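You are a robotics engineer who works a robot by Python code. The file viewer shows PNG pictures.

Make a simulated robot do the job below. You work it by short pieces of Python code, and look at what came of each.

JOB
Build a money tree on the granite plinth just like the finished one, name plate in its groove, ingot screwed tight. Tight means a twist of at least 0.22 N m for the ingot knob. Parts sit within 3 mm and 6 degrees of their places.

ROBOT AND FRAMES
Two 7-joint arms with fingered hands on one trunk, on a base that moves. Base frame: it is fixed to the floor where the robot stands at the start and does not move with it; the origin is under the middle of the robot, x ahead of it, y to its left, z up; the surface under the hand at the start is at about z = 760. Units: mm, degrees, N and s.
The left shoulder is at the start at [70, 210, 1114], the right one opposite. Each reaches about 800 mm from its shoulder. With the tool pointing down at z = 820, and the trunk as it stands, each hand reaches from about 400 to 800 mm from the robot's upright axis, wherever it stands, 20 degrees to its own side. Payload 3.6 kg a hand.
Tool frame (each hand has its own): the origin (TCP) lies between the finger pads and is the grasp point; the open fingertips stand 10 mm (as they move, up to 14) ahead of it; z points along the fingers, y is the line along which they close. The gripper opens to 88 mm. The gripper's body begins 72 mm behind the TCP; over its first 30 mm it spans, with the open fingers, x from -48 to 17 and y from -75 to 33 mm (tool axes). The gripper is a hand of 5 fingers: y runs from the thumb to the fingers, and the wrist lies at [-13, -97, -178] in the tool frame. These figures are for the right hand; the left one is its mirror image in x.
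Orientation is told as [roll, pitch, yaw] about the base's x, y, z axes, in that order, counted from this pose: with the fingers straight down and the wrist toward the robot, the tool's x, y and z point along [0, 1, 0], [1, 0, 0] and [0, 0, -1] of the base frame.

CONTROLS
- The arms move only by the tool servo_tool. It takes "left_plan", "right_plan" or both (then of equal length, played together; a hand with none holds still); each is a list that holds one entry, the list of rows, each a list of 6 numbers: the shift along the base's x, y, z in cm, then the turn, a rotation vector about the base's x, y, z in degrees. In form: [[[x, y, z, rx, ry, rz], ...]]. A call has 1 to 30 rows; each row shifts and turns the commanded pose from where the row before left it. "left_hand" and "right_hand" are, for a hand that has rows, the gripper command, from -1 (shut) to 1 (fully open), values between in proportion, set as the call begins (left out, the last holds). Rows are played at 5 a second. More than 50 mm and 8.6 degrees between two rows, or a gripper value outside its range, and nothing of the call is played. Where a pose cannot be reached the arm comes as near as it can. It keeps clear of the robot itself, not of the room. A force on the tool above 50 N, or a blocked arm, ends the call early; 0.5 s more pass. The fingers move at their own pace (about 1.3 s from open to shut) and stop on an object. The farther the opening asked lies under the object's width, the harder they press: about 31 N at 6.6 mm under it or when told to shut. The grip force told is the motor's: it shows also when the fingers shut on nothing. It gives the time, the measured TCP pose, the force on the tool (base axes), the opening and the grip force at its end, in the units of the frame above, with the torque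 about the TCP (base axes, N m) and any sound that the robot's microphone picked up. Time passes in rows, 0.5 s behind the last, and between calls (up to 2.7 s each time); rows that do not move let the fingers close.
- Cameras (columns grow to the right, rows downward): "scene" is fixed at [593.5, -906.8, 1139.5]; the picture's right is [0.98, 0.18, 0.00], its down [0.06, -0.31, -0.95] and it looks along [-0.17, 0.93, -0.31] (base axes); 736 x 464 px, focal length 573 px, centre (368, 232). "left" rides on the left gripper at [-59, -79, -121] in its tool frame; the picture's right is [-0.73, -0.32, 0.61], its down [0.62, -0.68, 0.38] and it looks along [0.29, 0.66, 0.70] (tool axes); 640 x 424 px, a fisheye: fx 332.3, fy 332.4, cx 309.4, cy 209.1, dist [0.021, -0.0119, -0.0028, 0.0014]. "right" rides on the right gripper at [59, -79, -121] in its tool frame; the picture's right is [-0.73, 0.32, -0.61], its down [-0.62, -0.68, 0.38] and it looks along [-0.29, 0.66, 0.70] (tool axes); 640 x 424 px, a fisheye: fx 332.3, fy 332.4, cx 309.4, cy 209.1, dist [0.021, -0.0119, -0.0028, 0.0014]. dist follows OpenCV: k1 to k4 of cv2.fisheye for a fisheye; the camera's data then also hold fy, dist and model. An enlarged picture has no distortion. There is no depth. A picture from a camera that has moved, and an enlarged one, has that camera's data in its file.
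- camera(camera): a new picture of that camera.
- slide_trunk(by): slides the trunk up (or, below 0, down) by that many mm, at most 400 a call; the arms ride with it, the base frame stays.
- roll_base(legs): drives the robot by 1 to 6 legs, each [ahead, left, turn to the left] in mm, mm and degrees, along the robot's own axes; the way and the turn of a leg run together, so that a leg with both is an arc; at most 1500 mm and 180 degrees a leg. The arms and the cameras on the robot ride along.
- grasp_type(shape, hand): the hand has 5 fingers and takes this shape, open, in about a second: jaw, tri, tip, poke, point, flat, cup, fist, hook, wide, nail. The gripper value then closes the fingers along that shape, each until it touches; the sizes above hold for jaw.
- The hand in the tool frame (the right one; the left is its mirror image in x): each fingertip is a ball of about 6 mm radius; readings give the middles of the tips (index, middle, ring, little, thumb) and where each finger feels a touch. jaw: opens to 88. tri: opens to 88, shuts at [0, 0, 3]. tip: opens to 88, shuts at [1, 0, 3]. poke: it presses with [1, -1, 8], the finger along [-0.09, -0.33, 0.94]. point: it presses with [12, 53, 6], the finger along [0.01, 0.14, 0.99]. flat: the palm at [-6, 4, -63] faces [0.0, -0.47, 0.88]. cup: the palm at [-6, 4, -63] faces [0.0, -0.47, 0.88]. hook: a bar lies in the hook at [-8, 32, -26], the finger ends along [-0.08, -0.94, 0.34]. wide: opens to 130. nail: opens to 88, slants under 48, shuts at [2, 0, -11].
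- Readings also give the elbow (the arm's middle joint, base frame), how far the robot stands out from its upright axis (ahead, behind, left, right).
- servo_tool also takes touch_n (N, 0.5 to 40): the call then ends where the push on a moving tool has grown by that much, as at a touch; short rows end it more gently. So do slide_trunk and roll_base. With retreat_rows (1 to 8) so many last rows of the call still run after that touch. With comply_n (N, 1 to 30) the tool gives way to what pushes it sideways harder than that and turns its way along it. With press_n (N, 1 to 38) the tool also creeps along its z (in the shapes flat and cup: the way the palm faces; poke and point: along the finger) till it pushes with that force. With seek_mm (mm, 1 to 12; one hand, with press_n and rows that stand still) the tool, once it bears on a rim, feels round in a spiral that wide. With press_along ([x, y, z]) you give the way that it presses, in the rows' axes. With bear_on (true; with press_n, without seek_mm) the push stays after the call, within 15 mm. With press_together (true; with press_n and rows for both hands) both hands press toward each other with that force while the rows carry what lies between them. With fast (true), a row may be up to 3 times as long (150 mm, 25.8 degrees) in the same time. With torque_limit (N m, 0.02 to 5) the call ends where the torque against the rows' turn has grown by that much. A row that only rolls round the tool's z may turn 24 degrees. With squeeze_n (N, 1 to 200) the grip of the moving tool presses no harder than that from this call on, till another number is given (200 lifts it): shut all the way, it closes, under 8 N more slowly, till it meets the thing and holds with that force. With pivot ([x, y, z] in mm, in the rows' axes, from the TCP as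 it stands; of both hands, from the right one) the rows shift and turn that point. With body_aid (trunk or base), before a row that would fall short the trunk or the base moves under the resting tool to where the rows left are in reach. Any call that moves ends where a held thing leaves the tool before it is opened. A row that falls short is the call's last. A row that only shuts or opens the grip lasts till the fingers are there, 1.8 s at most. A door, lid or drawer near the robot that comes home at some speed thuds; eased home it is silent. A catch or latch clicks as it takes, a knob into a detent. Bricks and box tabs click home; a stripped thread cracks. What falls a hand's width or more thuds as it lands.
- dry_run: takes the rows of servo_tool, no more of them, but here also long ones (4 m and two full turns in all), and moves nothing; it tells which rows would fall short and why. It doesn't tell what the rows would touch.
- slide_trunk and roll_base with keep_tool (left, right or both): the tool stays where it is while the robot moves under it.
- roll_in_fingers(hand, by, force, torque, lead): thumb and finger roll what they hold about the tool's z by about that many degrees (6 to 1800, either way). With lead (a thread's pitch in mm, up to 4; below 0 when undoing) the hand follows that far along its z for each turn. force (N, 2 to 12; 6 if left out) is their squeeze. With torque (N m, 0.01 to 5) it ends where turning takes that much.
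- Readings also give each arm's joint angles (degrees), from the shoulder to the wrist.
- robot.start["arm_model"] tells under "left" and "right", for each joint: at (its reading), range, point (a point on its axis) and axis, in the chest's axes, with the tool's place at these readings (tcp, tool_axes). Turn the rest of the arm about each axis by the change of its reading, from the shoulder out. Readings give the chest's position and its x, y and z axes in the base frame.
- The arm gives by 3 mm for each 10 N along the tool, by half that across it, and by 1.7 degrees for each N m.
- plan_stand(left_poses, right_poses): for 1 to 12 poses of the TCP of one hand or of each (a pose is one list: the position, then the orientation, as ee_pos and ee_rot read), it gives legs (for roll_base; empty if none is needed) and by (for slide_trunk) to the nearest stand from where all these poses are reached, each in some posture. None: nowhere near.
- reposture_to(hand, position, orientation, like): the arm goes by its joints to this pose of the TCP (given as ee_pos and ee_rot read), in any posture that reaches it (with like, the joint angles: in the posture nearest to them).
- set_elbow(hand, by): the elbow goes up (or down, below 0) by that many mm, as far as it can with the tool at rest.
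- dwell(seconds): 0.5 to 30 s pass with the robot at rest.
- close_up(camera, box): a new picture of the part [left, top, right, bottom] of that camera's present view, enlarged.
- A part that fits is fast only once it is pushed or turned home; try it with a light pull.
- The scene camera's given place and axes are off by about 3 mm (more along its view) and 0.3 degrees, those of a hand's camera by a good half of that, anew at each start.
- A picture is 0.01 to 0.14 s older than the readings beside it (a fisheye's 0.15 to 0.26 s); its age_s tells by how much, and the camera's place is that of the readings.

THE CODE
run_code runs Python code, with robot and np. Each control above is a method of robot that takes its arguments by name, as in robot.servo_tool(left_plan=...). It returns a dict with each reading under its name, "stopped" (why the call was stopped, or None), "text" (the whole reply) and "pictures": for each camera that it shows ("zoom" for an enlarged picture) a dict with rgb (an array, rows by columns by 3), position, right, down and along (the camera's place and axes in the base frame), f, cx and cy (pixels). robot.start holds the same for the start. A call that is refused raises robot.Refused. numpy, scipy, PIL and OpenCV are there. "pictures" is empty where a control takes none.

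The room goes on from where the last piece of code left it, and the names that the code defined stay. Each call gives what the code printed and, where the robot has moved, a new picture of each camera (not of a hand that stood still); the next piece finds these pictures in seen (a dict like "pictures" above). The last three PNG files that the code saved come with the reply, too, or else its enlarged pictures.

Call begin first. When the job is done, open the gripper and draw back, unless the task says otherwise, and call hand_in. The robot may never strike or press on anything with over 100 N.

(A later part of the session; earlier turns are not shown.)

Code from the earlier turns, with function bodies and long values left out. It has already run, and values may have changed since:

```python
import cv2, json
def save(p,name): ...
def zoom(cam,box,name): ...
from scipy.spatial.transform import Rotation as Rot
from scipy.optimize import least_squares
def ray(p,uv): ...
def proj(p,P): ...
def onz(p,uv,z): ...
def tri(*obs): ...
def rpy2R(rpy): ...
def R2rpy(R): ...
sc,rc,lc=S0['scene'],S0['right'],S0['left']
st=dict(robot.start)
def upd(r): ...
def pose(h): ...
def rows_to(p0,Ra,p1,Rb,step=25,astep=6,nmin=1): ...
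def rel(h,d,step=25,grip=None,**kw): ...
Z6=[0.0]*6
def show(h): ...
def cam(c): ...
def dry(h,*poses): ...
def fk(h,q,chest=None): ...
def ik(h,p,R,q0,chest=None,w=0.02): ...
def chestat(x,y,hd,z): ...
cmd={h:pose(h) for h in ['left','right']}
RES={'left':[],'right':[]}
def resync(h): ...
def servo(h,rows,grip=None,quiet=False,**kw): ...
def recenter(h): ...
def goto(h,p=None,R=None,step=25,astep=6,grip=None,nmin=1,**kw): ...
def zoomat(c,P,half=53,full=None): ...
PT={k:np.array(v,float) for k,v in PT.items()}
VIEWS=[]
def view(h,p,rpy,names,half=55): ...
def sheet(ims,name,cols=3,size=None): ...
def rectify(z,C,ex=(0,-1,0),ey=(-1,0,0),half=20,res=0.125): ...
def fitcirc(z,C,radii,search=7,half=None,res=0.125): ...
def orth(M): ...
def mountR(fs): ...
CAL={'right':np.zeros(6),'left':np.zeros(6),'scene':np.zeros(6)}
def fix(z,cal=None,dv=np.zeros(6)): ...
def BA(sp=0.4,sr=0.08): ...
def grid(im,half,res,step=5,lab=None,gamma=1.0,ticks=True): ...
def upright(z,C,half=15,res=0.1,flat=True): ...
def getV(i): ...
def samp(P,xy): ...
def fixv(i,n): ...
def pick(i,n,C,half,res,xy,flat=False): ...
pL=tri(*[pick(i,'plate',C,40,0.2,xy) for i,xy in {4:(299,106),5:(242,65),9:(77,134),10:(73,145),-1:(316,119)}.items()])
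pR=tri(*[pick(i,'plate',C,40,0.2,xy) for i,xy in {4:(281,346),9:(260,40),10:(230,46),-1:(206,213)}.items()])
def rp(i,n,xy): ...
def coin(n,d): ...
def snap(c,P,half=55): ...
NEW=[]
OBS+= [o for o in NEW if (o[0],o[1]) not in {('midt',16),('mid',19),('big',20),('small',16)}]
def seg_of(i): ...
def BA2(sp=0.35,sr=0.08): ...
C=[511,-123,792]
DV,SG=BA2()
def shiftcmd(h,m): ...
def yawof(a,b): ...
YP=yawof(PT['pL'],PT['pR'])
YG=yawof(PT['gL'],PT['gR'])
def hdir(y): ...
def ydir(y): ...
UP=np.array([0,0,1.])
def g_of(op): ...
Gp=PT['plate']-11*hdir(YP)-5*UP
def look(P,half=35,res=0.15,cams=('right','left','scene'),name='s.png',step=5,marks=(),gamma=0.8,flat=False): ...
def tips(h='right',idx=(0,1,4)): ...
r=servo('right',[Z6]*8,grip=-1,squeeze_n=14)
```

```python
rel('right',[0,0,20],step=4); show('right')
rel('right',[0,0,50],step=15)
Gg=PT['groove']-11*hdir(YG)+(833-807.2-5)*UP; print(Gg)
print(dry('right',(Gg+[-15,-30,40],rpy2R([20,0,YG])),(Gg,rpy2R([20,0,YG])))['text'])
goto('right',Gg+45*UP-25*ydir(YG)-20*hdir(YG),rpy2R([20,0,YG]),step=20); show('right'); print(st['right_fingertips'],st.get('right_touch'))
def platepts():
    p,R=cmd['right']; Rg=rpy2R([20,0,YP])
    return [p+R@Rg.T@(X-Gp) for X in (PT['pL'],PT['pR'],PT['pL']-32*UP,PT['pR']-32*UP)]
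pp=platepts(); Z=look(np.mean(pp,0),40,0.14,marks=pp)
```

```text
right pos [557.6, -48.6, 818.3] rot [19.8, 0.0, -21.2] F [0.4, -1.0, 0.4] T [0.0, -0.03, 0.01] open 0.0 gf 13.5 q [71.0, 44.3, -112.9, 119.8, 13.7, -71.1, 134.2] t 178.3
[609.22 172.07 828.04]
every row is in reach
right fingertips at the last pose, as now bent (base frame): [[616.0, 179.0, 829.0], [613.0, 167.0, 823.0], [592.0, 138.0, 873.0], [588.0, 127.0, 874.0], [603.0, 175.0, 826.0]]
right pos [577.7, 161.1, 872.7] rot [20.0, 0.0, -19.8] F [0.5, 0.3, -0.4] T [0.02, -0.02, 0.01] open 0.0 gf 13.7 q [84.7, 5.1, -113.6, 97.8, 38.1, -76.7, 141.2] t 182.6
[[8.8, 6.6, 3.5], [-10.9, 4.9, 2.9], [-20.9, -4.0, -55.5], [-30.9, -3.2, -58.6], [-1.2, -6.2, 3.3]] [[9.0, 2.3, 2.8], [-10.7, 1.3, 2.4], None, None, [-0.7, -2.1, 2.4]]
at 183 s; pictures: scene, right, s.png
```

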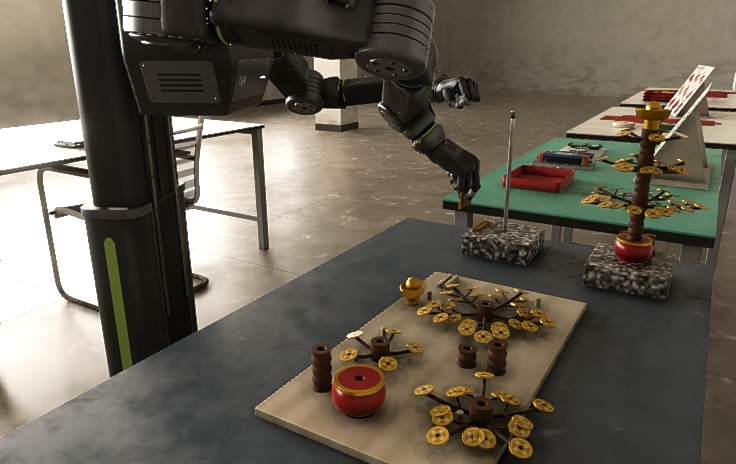

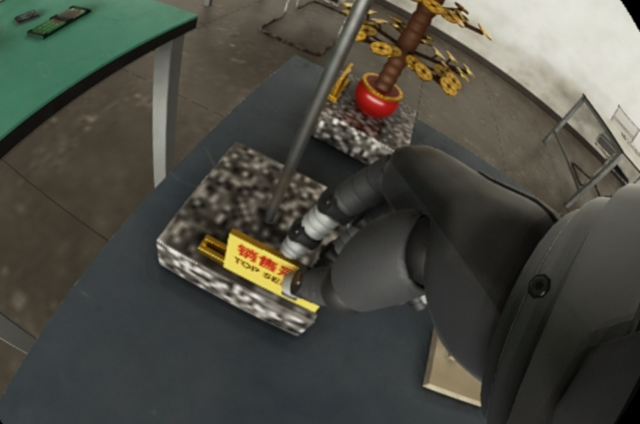

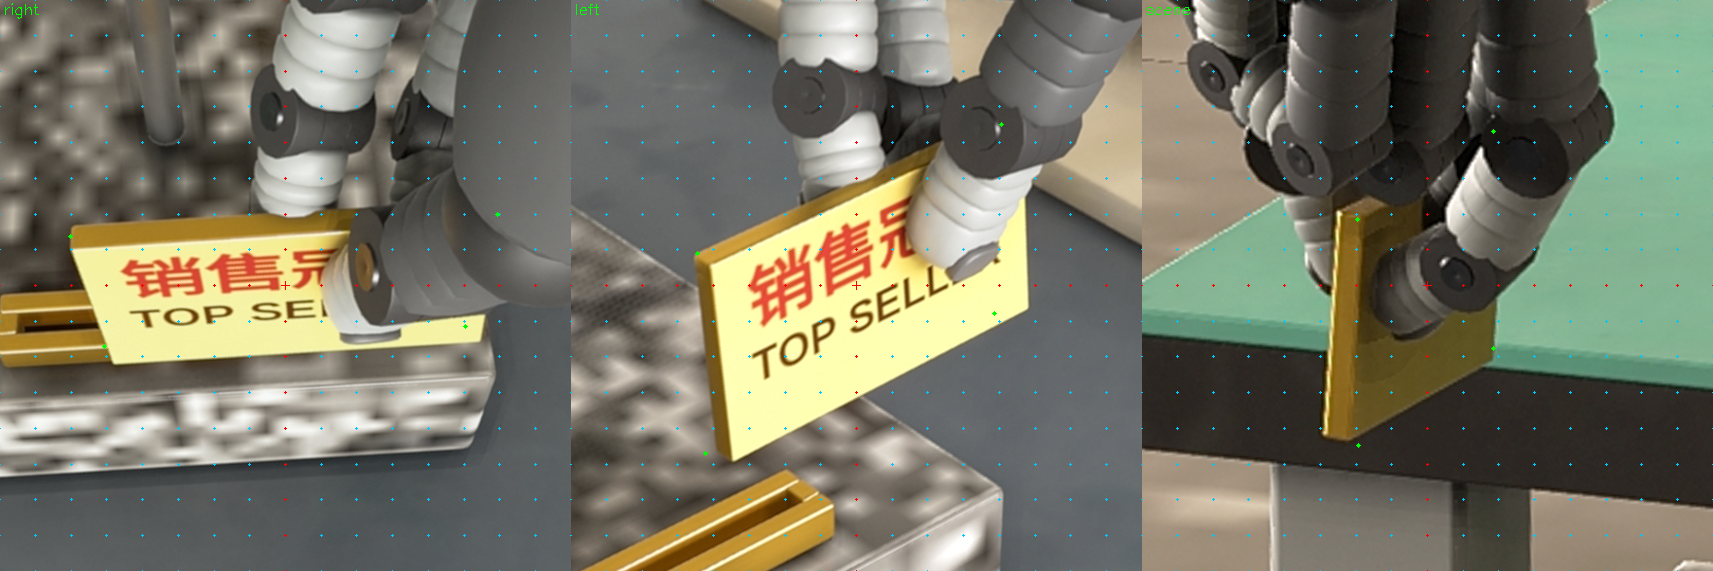

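```python
def obsZ(Z,c,xy): zz=fix(Z[c]); return (zz,proj(zz,samp(Z[c+'_P'],xy)))
def fitplate(Z,picks,x0,dims=None):
    ob=[(obsZ(Z,c,xy),np.array(s,float)) for c,s,xy in picks]
    def res(x):
        R=Rot.from_euler('xyz',x[3:6],degrees=True).as_matrix(); D=x[6:9] if dims is None else np.array(dims); out=[]
        for (z,uv),s in ob:
            o,d=ray(z,uv); X=x[:3]+R@(s*D/2)-o; out.append(X-d*np.dot(X,d))
        return np.concatenate(out)
    s=least_squares(res,np.r_[x0,4,55,32] if dims is None else x0); print('res',np.linalg.norm(s.fun.reshape(-1,3),axis=1)); return s.x
picks=[('right',(-1,1,1),(77,249)),('right',(1,1,1),(71,227)),('right',(-1,1,-1),(113,364)),('right',(-1,-1,-1),(482,341)),
('left',(-1,1,1),(140,266)),('left',(1,1,1),(126,252)),('left',(-1,1,-1),(162,461)),('left',(1,1,-1),(145,447)),('left',(-1,-1,-1),(457,308)),
('scene',(-1,-1,1),(194,210)),('scene',(1,-1,1),(216,213)),('scene',(-1,-1,-1),(181,436)),('scene',(1,-1,-1),(205,440)),('scene',(1,1,-1),(350,359))]
x=fitplate(Z,picks,np.r_[np.mean(pp,0),0,0,YG]); print(x,np.mean(pp,0)); print(np.array(RES['right'])[-5:])
```

```text
res [0.34 0.86 0.5  0.7  0.49 0.41 0.5  0.54 0.43 0.13 0.1  0.23 0.23 0.39]
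[581.02 170.92 862.34  -2.18   2.19 -20.8    3.45  55.52  31.75] [582.65 172.01 862.04]
[[-0.41 -0.03  0.13 -0.04  0.07  0.04]
 [-0.11 -0.63  0.43 -0.09  0.04 -0.16]
 [-0.11  0.17  1.03 -0.19  0.07 -0.16]
 [ 0.29 -0.33 -0.57 -0.19  0.07 -0.16]
 [-1.24 -0.55 -0.34  0.   -0.   -0.13]]
at 183 s; pictures: none, as the robot has not moved
```

```python
def place_pose(objP,objR,tgtP,tgtR,h='right'):
    p,R=cmd[h]; dR=tgtR@objR.T; return tgtP+dR@(p-objP), dR@R
RG=Rot.from_euler('z',YG,degrees=True).as_matrix()
oR=Rot.from_euler('xyz',[x[3],x[4]+0.5,x[5]],degrees=True).as_matrix()
tp=PT['groove']+(16+3.5)*UP
p1,R1=place_pose(x[:3],oR,tp,RG); print(p1,R2rpy(R1))
print(dry('right',(p1+15*UP,R1),(p1-10*UP,R1))['text'])
goto('right',p1+15*UP,R1,step=8,touch_n=3); goto('right',p1,R1,step=4,touch_n=3); show('right')
mk=[tp+RG@(np.array(s)*[2,27.6,16]) for s in [(-1,1,1),(-1,1,-1),(-1,-1,-1),(1,-1,-1),(1,1,-1),(-1,-1,1)]]
Z=look(tp-8*UP,40,0.14,marks=mk+[PT['gL'],PT['gR']])
```

```text
[610.42 172.91 837.12] [ 22.13  -2.73 -18.66]
every row is in reach
right fingertips at the last pose, as now bent (base frame): [[619.0, 181.0, 828.0], [613.0, 163.0, 821.0], [592.0, 137.0, 870.0], [589.0, 127.0, 870.0], [605.0, 175.0, 824.0]]
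right pos [610.3, 174.2, 836.3] rot [22.1, -2.9, -18.9] F [0.2, 0.8, -1.1] T [0.01, -0.01, -0.02] open 0.0 gf 13.8 q [79.9, 1.8, -116.5, 86.6, 31.7, -69.9, 140.7] t 186.7
at 187 s; pictures: scene, right, s.png
```

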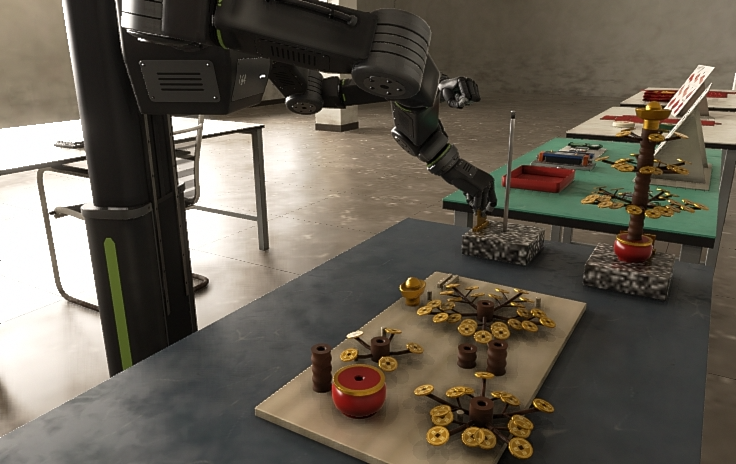

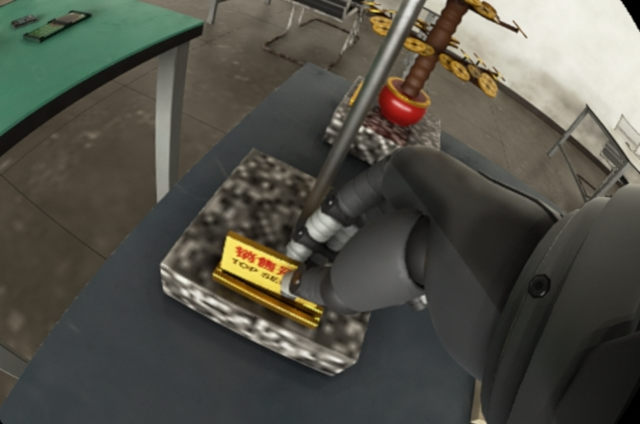

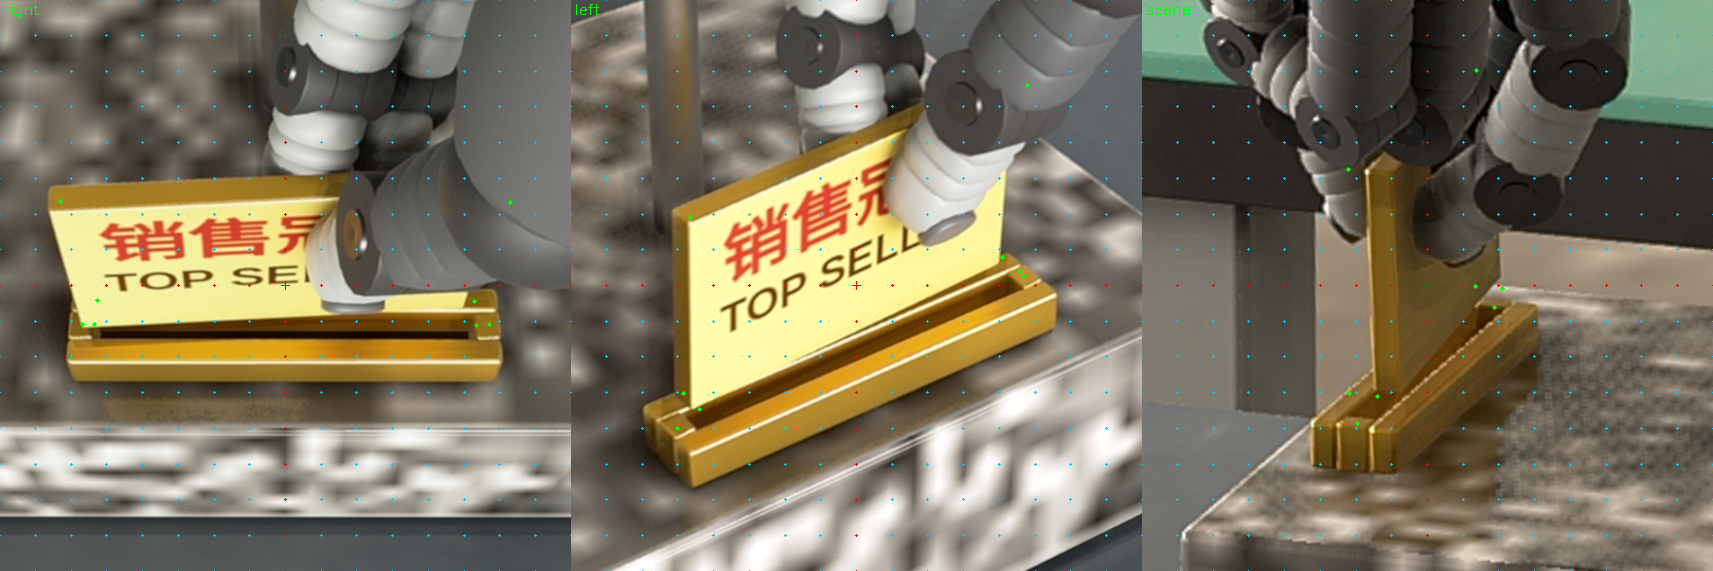

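```python
picks=[('right',(-1,1,1),(51,211)),('right',(1,1,1),(49,187)),('right',(-1,1,-1),(82,326)),('right',(-1,-1,-1),(466,306)),
('left',(-1,1,1),(117,219)),('left',(1,1,1),(102,207)),('left',(-1,1,-1),(120,408)),('left',(1,1,-1),(104,396)),('left',(-1,-1,-1),(431,258)),
('scene',(-1,-1,1),(223,171)),('scene',(1,-1,1),(246,173)),('scene',(-1,-1,-1),(232,396)),('scene',(1,-1,-1),(256,399)),('scene',(1,1,-1),(358,279))]
x=fitplate(Z,picks,np.r_[tp,0,0,YG]); print(x,tp,YG)
print(st['right_fingertips'],st['right_touch'])
for i in range(3):
    upd(robot.dwell(seconds=1.0)); print(st['right_fingertips'],st['right_touch'],st['right_finger_force'])
Z=look(tp-8*UP,40,0.14,marks=mk+[PT['gL'],PT['gR']])
```

```text
res [0.36 0.32 0.29 0.51 0.37 0.24 0.3  0.14 0.58 0.13 0.13 0.07 0.35 0.15]
[613.85 183.1  827.08   0.97  -2.13 -15.78   3.45  56.32  31.98] [612.92 182.43 826.74] -19.67491245012728
[[6.1, 4.7, 2.9], [-4.5, 5.1, 4.5], [-20.9, -4.0, -55.5], [-30.9, -3.2, -58.6], [-1.1, -6.0, 2.5]] [[6.4, 1.4, 2.8], [-5.8, 1.9, 3.8], None, None, [-0.1, -2.0, 2.9]]
[[7.2, 5.4, 3.2], [-5.2, 6.2, 3.8], [-20.9, -4.0, -55.5], [-30.9, -3.2, -58.6], [0.7, -5.3, 3.0]] [[6.7, 1.9, 3.3], [-5.2, 2.1, 4.4], None, None, [-1.4, -1.5, 2.9]] 14.1
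[[7.2, 5.4, 3.2], [-5.4, 5.1, 3.8], [-20.9, -4.0, -55.5], [-30.9, -3.2, -58.6], [0.7, -5.3, 3.0]] [[7.0, 1.9, 3.0], [-4.7, 2.6, 4.9], None, None, [0.2, -2.5, 2.4]] 14.1
[[7.2, 5.4, 3.2], [-5.4, 5.1, 3.8], [-20.9, -4.0, -55.5], [-30.9, -3.2, -58.6], [0.7, -5.3, 3.0]] [[6.9, 2.0, 2.1], [-4.7, 1.4, 4.0], None, None, [-0.2, -2.4, 3.2]] 13.9
at 191 s; pictures: scene, s.png
```

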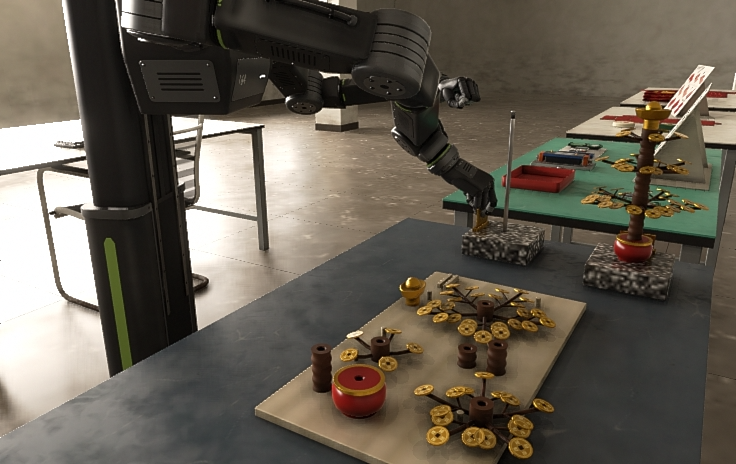

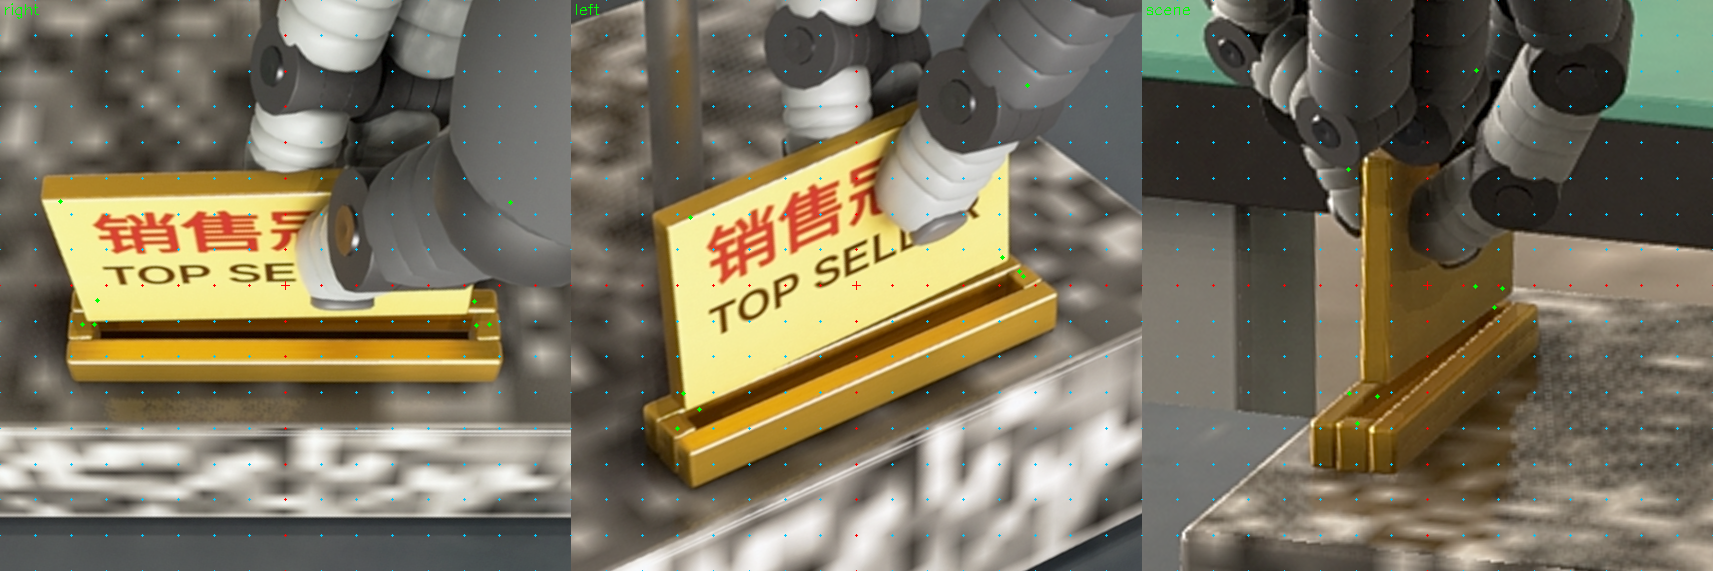

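```python
ims=[]
for i in range(6):
    upd(robot.dwell(seconds=1.0)); z=snap('right',tp,70); im,PP,ex=upright(z,tp-8*UP,40,0.2,flat=False); ims.append(grid(im,40,0.2,10)); print(st['clock'],[st['right_fingertips'][k] for k in (0,1,4)],st['right_finger_force'],st['right_mean force'])
sheet(ims,'s2.png',cols=3)
Z=look(tp-8*UP,40,0.14,marks=mk+[PT['gL'],PT['gR']])
```

```text
191.7 [[7.5, 6.8, 2.2], [-5.8, 5.2, 3.5], [0.6, -5.8, 2.7]] 14.6 [0.21, 0.17, -0.64]
192.7 [[7.5, 6.8, 2.2], [-5.8, 5.2, 3.5], [0.6, -5.8, 2.7]] 14.2 [-0.19, 0.13, -0.57]
193.7 [[7.5, 6.8, 2.2], [-5.8, 5.2, 3.5], [0.6, -5.8, 2.7]] 13.6 [0.02, 0.02, -0.61]
194.7 [[7.5, 6.8, 2.2], [-8.7, 4.7, 3.4], [-0.5, -6.0, 3.8]] 13.6 [-0.04, -0.12, -0.65]
195.7 [[8.2, 7.1, 2.4], [-5.5, 4.8, 4.3], [1.1, -4.6, 3.1]] 14.0 [0.15, 0.13, -0.46]
196.7 [[7.9, 5.7, 2.8], [-5.5, 4.8, 4.3], [1.1, -4.6, 3.1]] 13.7 [0.22, -0.08, -0.53]
at 197 s; pictures: scene, s2.png, s.png
```

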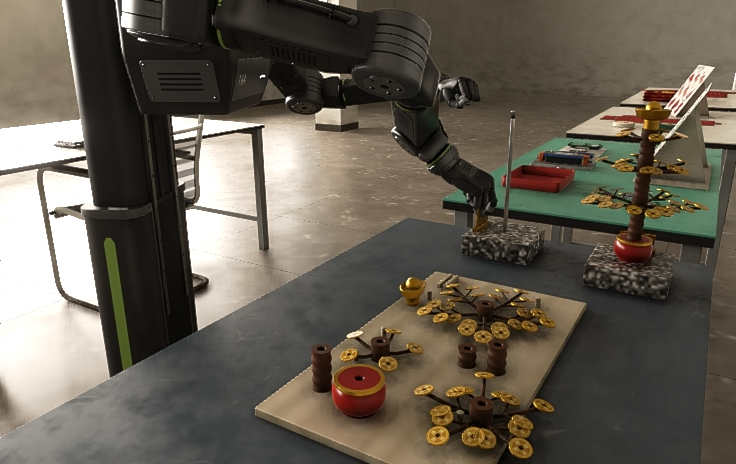

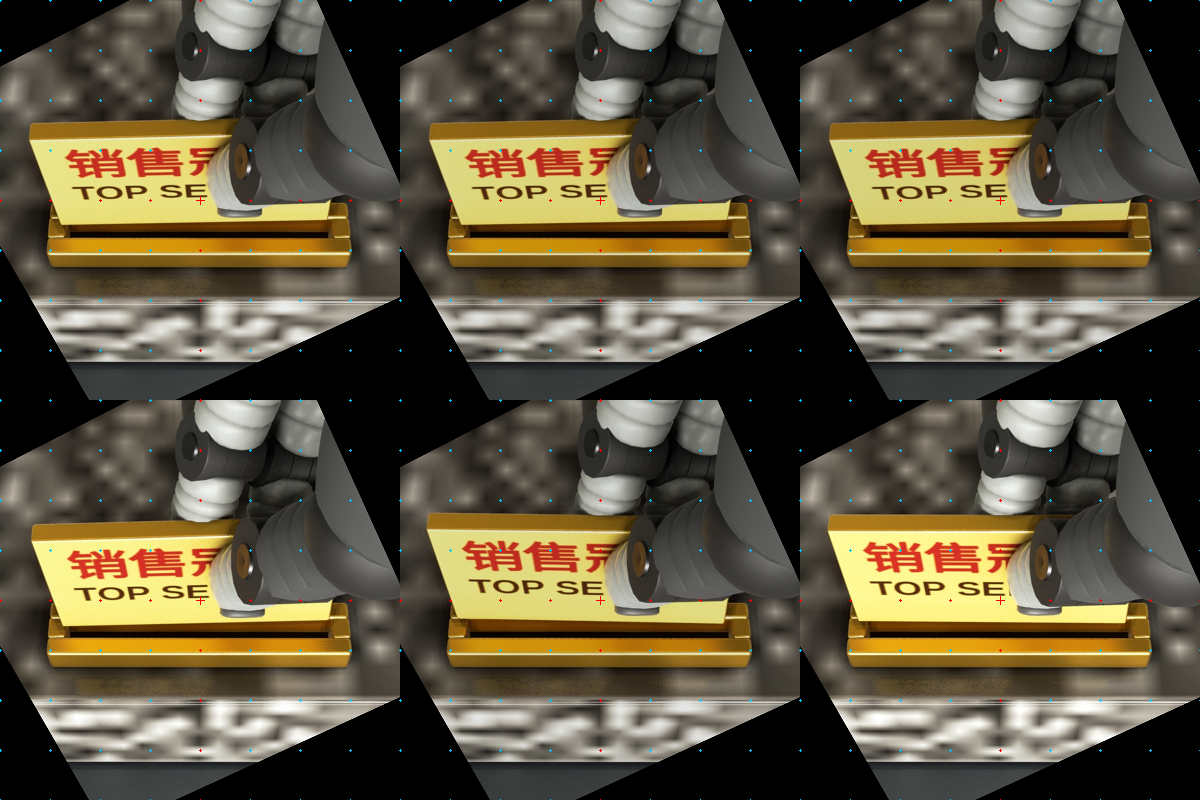

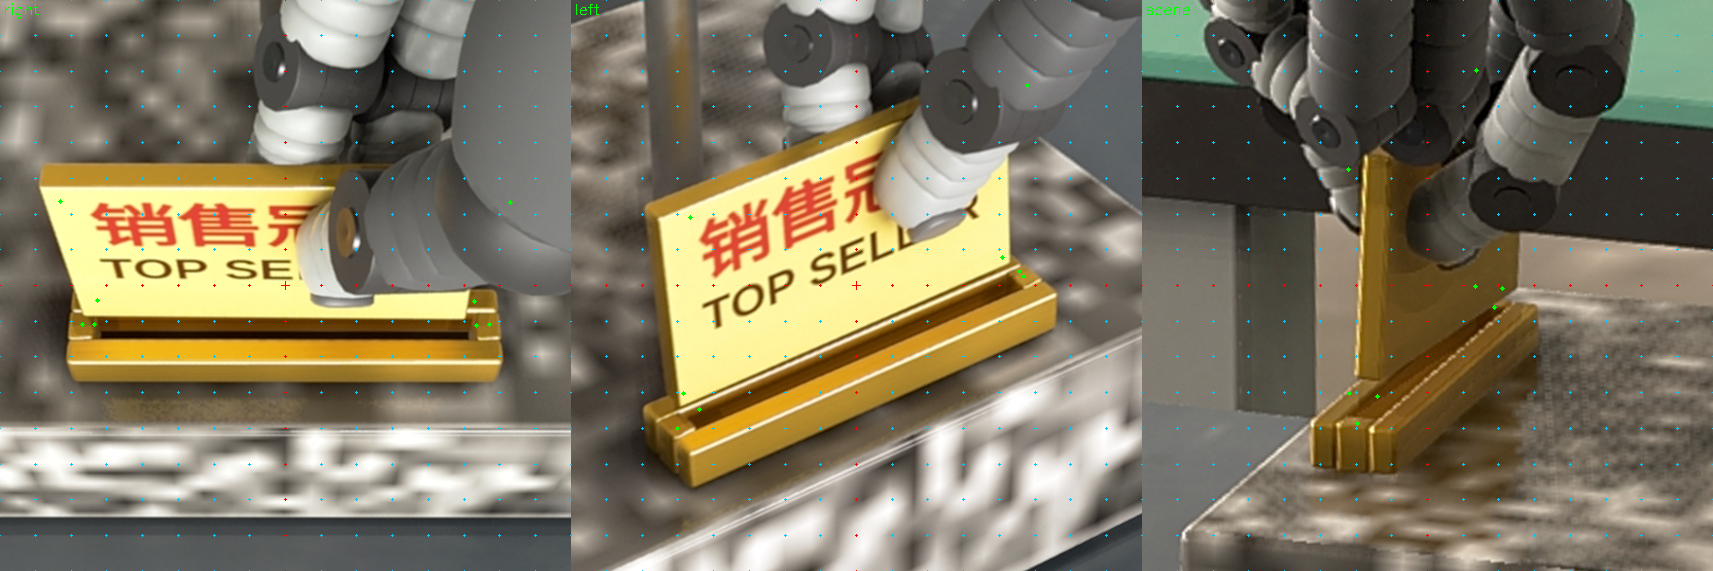

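```python
rel('right',[0,0,2],step=2,squeeze_n=7); print(st['right_finger_force'])
ims=[]
for i in range(9):
    upd(robot.dwell(seconds=1.0)); z=snap('right',tp,75); im,PP,ex=upright(z,tp-8*UP,40,0.25,flat=False); ims.append(grid(im,40,0.25,10)[80:250]); print(st['clock'],[st['right_fingertips'][k] for k in (0,1,4)],st['right_finger_force'],st['right_mean force'])
sheet(ims,'s2.png',cols=3)
Z=look(tp-8*UP,40,0.14,marks=mk+[PT['gL'],PT['gR']])
```

```text
8.5
199.0 [[8.1, 6.2, 4.4], [-8.5, 4.8, 4.1], [0.5, -6.0, 2.5]] 6.7 [0.13, 0.11, -0.47]
200.0 [[8.1, 6.2, 4.4], [-8.5, 6.0, 4.2], [0.5, -6.0, 2.5]] 7.0 [-0.45, -0.15, -0.53]
201.0 [[8.1, 5.6, 2.9], [-8.5, 6.0, 4.2], [-1.4, -5.4, 3.4]] 6.9 [0.0, 0.07, -0.61]
202.0 [[8.1, 5.6, 2.9], [-8.5, 6.0, 4.2], [-1.4, -5.4, 3.4]] 6.6 [0.13, -0.02, -0.38]
203.0 [[8.1, 5.6, 2.9], [-8.5, 6.0, 4.2], [-1.4, -5.4, 3.4]] 7.5 [0.09, 0.05, -0.74]
204.0 [[8.1, 5.6, 2.9], [-8.5, 6.0, 4.2], [-1.4, -5.4, 3.4]] 6.7 [0.06, 0.18, -0.59]
205.0 [[8.1, 5.6, 2.9], [-8.5, 6.0, 4.2], [-1.4, -5.4, 3.4]] 7.2 [-0.02, -0.02, -0.2]
206.0 [[8.1, 5.6, 2.9], [-8.5, 6.0, 4.2], [-1.4, -5.4, 3.4]] 6.6 [-0.03, 0.08, -0.29]
207.0 [[8.1, 5.6, 2.9], [-8.5, 6.0, 4.2], [-1.4, -5.4, 3.4]] 7.1 [0.03, -0.03, -0.77]
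at 208 s; pictures: scene, s2.png, s.png
```

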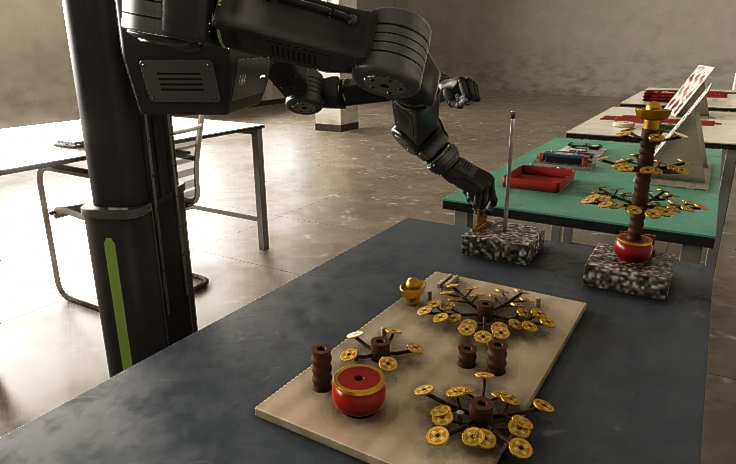

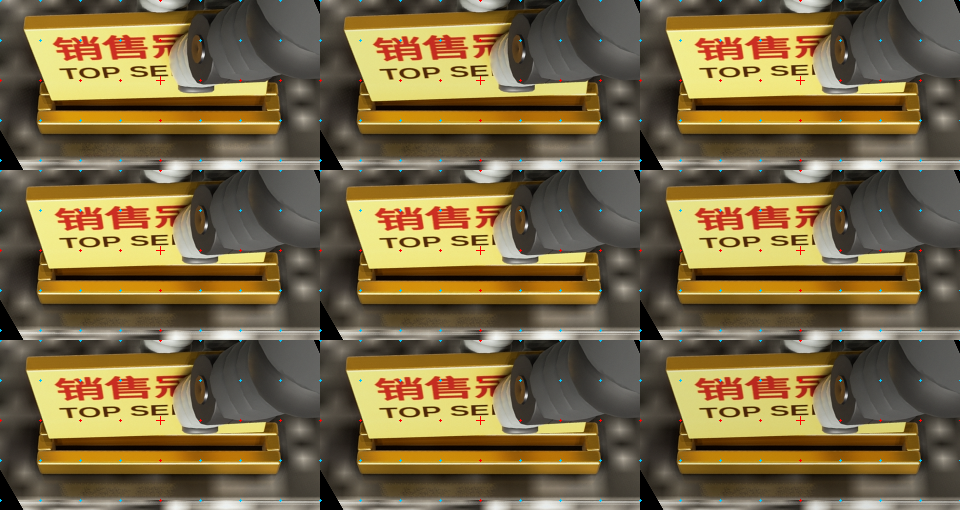

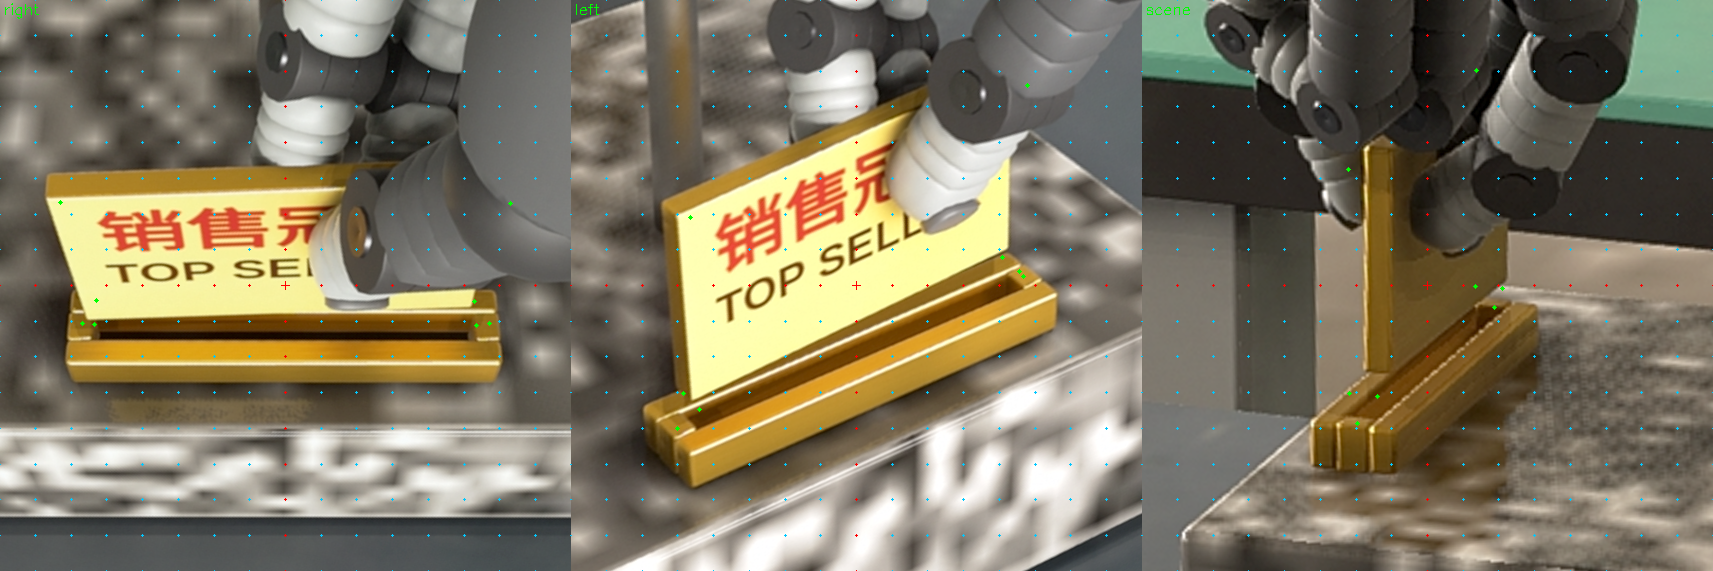

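```python
off={'right':(0,-5),'left':(1,5),'scene':(1,-1)}
picks=[('right',(-1,1,1),(48,198)),('right',(1,1,1),(47,174)),('right',(-1,1,-1),(86,319)),('right',(-1,-1,-1),(471,306)),
('left',(-1,1,1),(106,212)),('left',(1,1,1),(91,200)),('left',(-1,1,-1),(121,401)),('left',(1,1,-1),(105,389)),('left',(-1,-1,-1),(437,249)),
('scene',(-1,-1,1),(221,147)),('scene',(1,-1,1),(245,149)),('scene',(-1,-1,-1),(224,370)),('scene',(1,-1,-1),(248,373)),('scene',(1,1,-1),(365,281))]
picks=[(c,s,np.add(xy,off[c])) for c,s,xy in picks]
x=fitplate(Z,picks,np.r_[tp,0,0,YG]); print(x,tp,YG)
tp=PT['groove']+(16+1.5)*UP
p1,R1=place_pose(x[:3],Rot.from_euler('xyz',x[3:6],degrees=True).as_matrix(),tp,RG); print(p1-cmd['right'][0],R2rpy(R1))
goto('right',p1,R1,nmin=3); show('right')
mk=[tp+RG@(np.array(s)*[1.75,28,16]) for s in [(-1,1,1),(-1,1,-1),(-1,-1,-1),(1,-1,-1),(1,1,-1),(-1,-1,1)]]
Z=look(tp-10*UP,36,0.12,marks=mk+[PT['gL'],PT['gR']],step=100)
```

```text
res [0.61 0.37 0.55 0.35 0.26 0.35 0.53 0.69 0.69 0.06 0.18 0.55 0.38 0.36]
[614.33 183.49 828.56  -2.14  -0.61 -18.47   3.56  54.93  31.85] [612.92 182.43 826.74] -19.67491245012728
[-1.65 -1.38 -4.24] [ 24.26  -2.12 -19.94]
right pos [608.4, 171.2, 836.1] rot [24.1, -2.0, -19.8] F [0.2, 0.7, -0.9] T [0.0, 0.0, -0.03] open 0.0 gf 6.7 q [79.0, 3.0, -116.0, 87.6, 30.0, -69.7, 142.9] t 208.6
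at 209 s; pictures: scene, right, s.png
```

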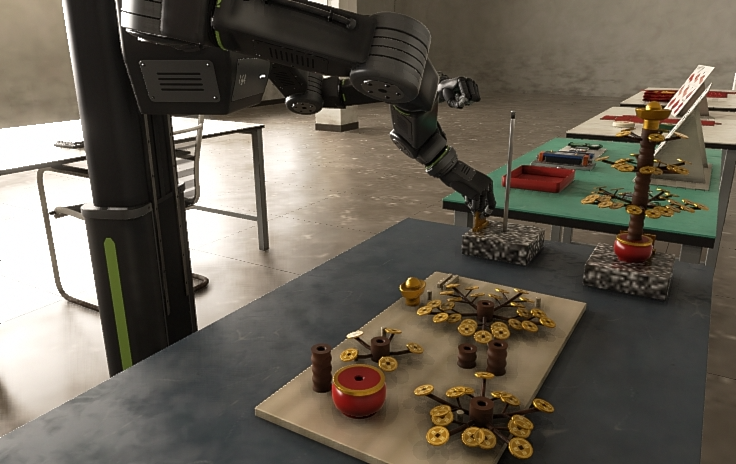

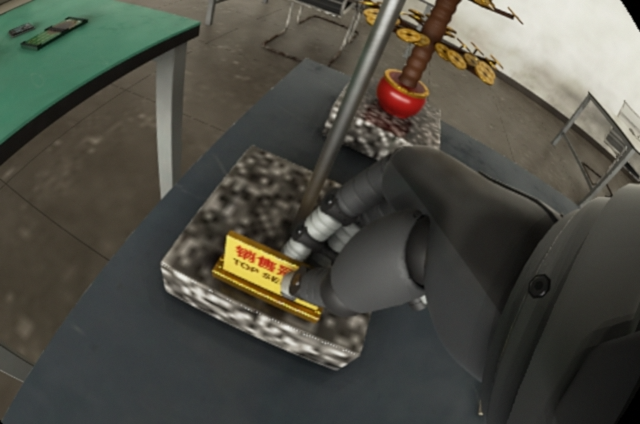

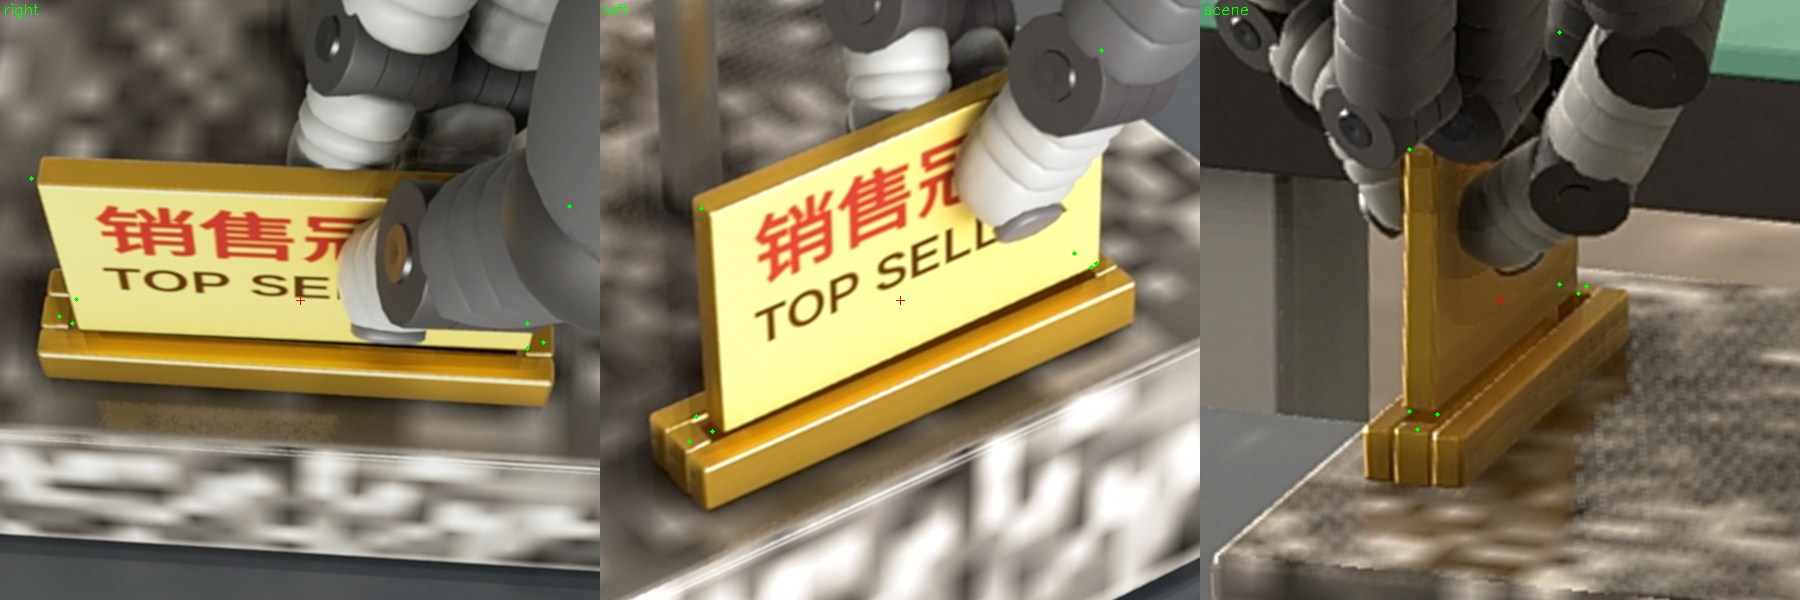

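```python
dR=Rot.from_euler('z',-1.0,degrees=True).as_matrix()@Rot.from_rotvec(0.8*ydir(YG),degrees=True).as_matrix()
p1,R1=place_pose(tp,np.eye(3),tp+0.9*hdir(YG)+0.35*ydir(YG),dR); goto('right',p1,R1,nmin=2)
p_before=cmd['right'][0].copy()
r=rel('right',[0,0,-4],step=0.8,touch_n=2.0); show('right'); print(cmd['right'][0]-p_before)
Z=look(tp-10*UP,36,0.12,marks=[PT['gL'],PT['gR']],step=100); print(st['right_mean force'])
```

```text
right pos [607.8, 172.6, 829.9] rot [25.0, -1.9, -21.0] F [-1.3, -1.2, -0.5] T [-0.02, 0.01, 0.0] open 0.0 gf 6.6 q [77.9, 2.8, -115.8, 86.8, 28.8, -69.8, 144.3] t 211.5
[ 0.  0. -4.]
[-0.16, -0.44, -0.39]
at 212 s; pictures: scene, right, s.png
```

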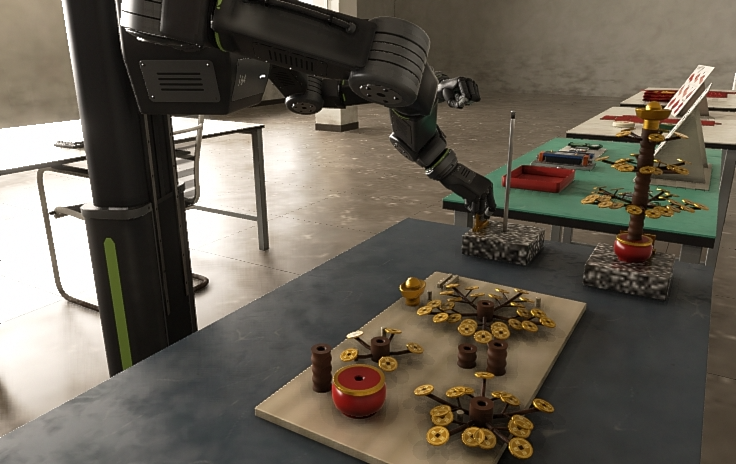

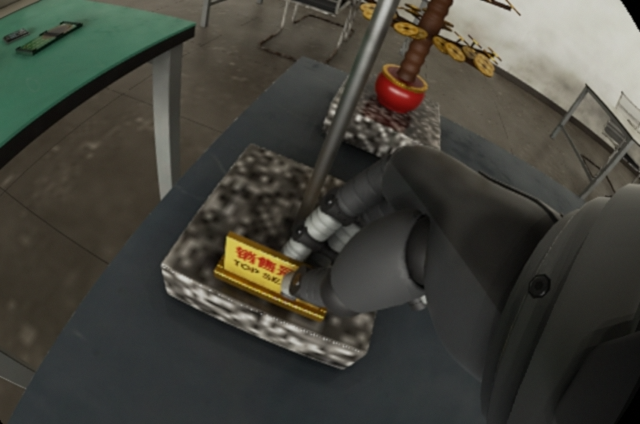

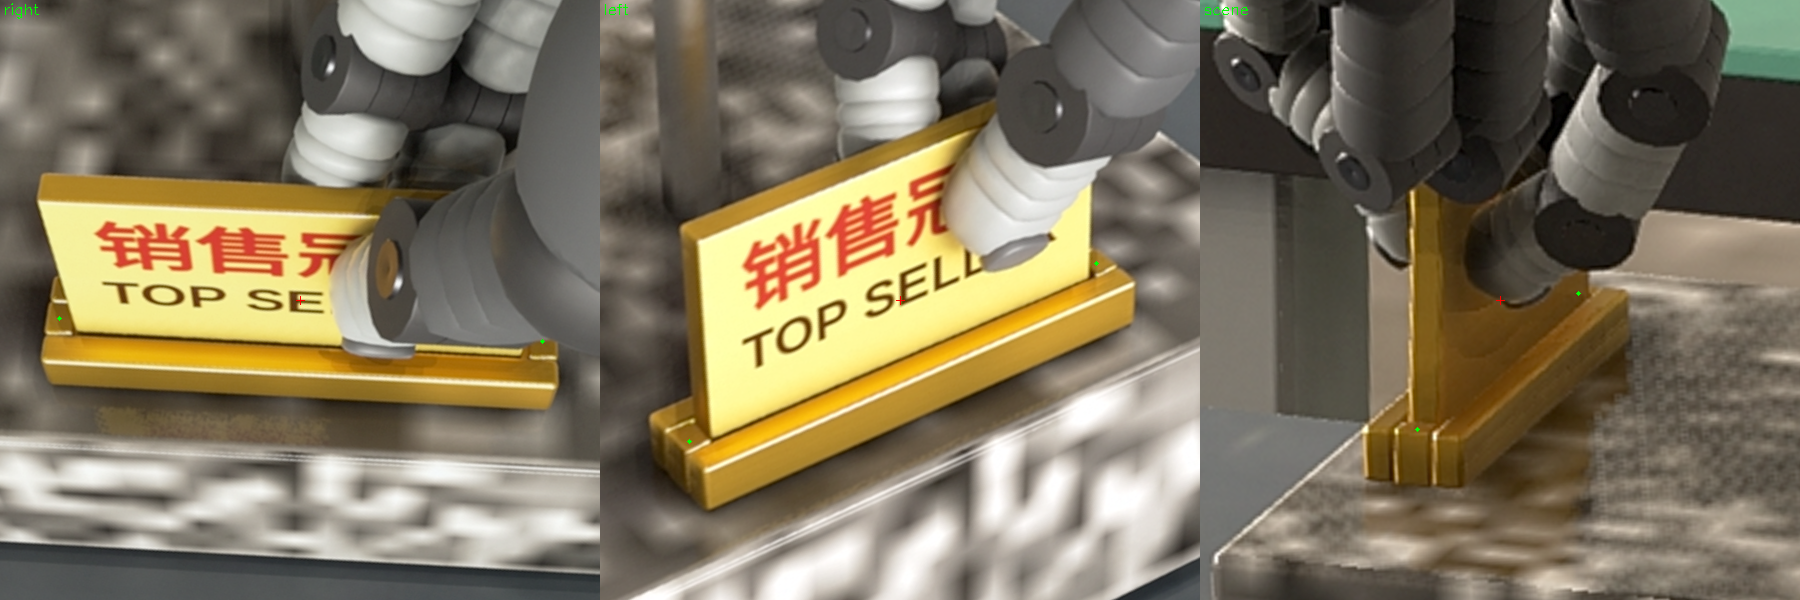

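```python
def mf(h='right'): return np.array(st[h+'_mean force'],float)
def creep(h,d,n,fz,base=0.0,verbose=True):
    d=np.array(d,float)
    for i in range(n):
        servo(h,[list(map(float,np.r_[d/10,0,0,0]))]+[Z6]*4); F=mf(h)
        if verbose: print(i,cmd[h][0],F,st[h+'_wrist_torque'])
        if F[2]-base>fz or np.hypot(*F[:2])>5: return True
    return False
creep('right',[0,0,-0.8],9,2.0)
Z=look(tp-10*UP,36,0.12,marks=[PT['gL'],PT['gR']],step=100)
```

```text
0 [609.16 172.2  829.91] [ 0.06 -0.51 -0.54] [-0.06, 0.03, -0.03]
1 [609.16 172.2  829.11] [-0.55 -0.75 -0.14] [0.01, -0.01, 0.01]
2 [609.16 172.2  828.31] [-0.33 -0.06 -0.47] [-0.01, 0.0, 0.02]
3 [609.16 172.2  827.51] [-0.33  0.1  -0.28] [0.04, -0.03, -0.01]
4 [609.16 172.2  826.71] [-0.59 -0.09 -0.66] [-0.04, 0.0, 0.02]
5 [609.16 172.2  825.91] [-0.3  -0.13  0.4 ] [-0.02, 0.0, 0.01]
6 [609.16 172.2  825.11] [-0.35 -0.22  1.61] [-0.01, -0.01, 0.06]
7 [609.16 172.2  824.31] [-0.05 -0.77  4.05] [-0.06, -0.03, 0.04]
at 221 s; pictures: scene, right, s.png
```

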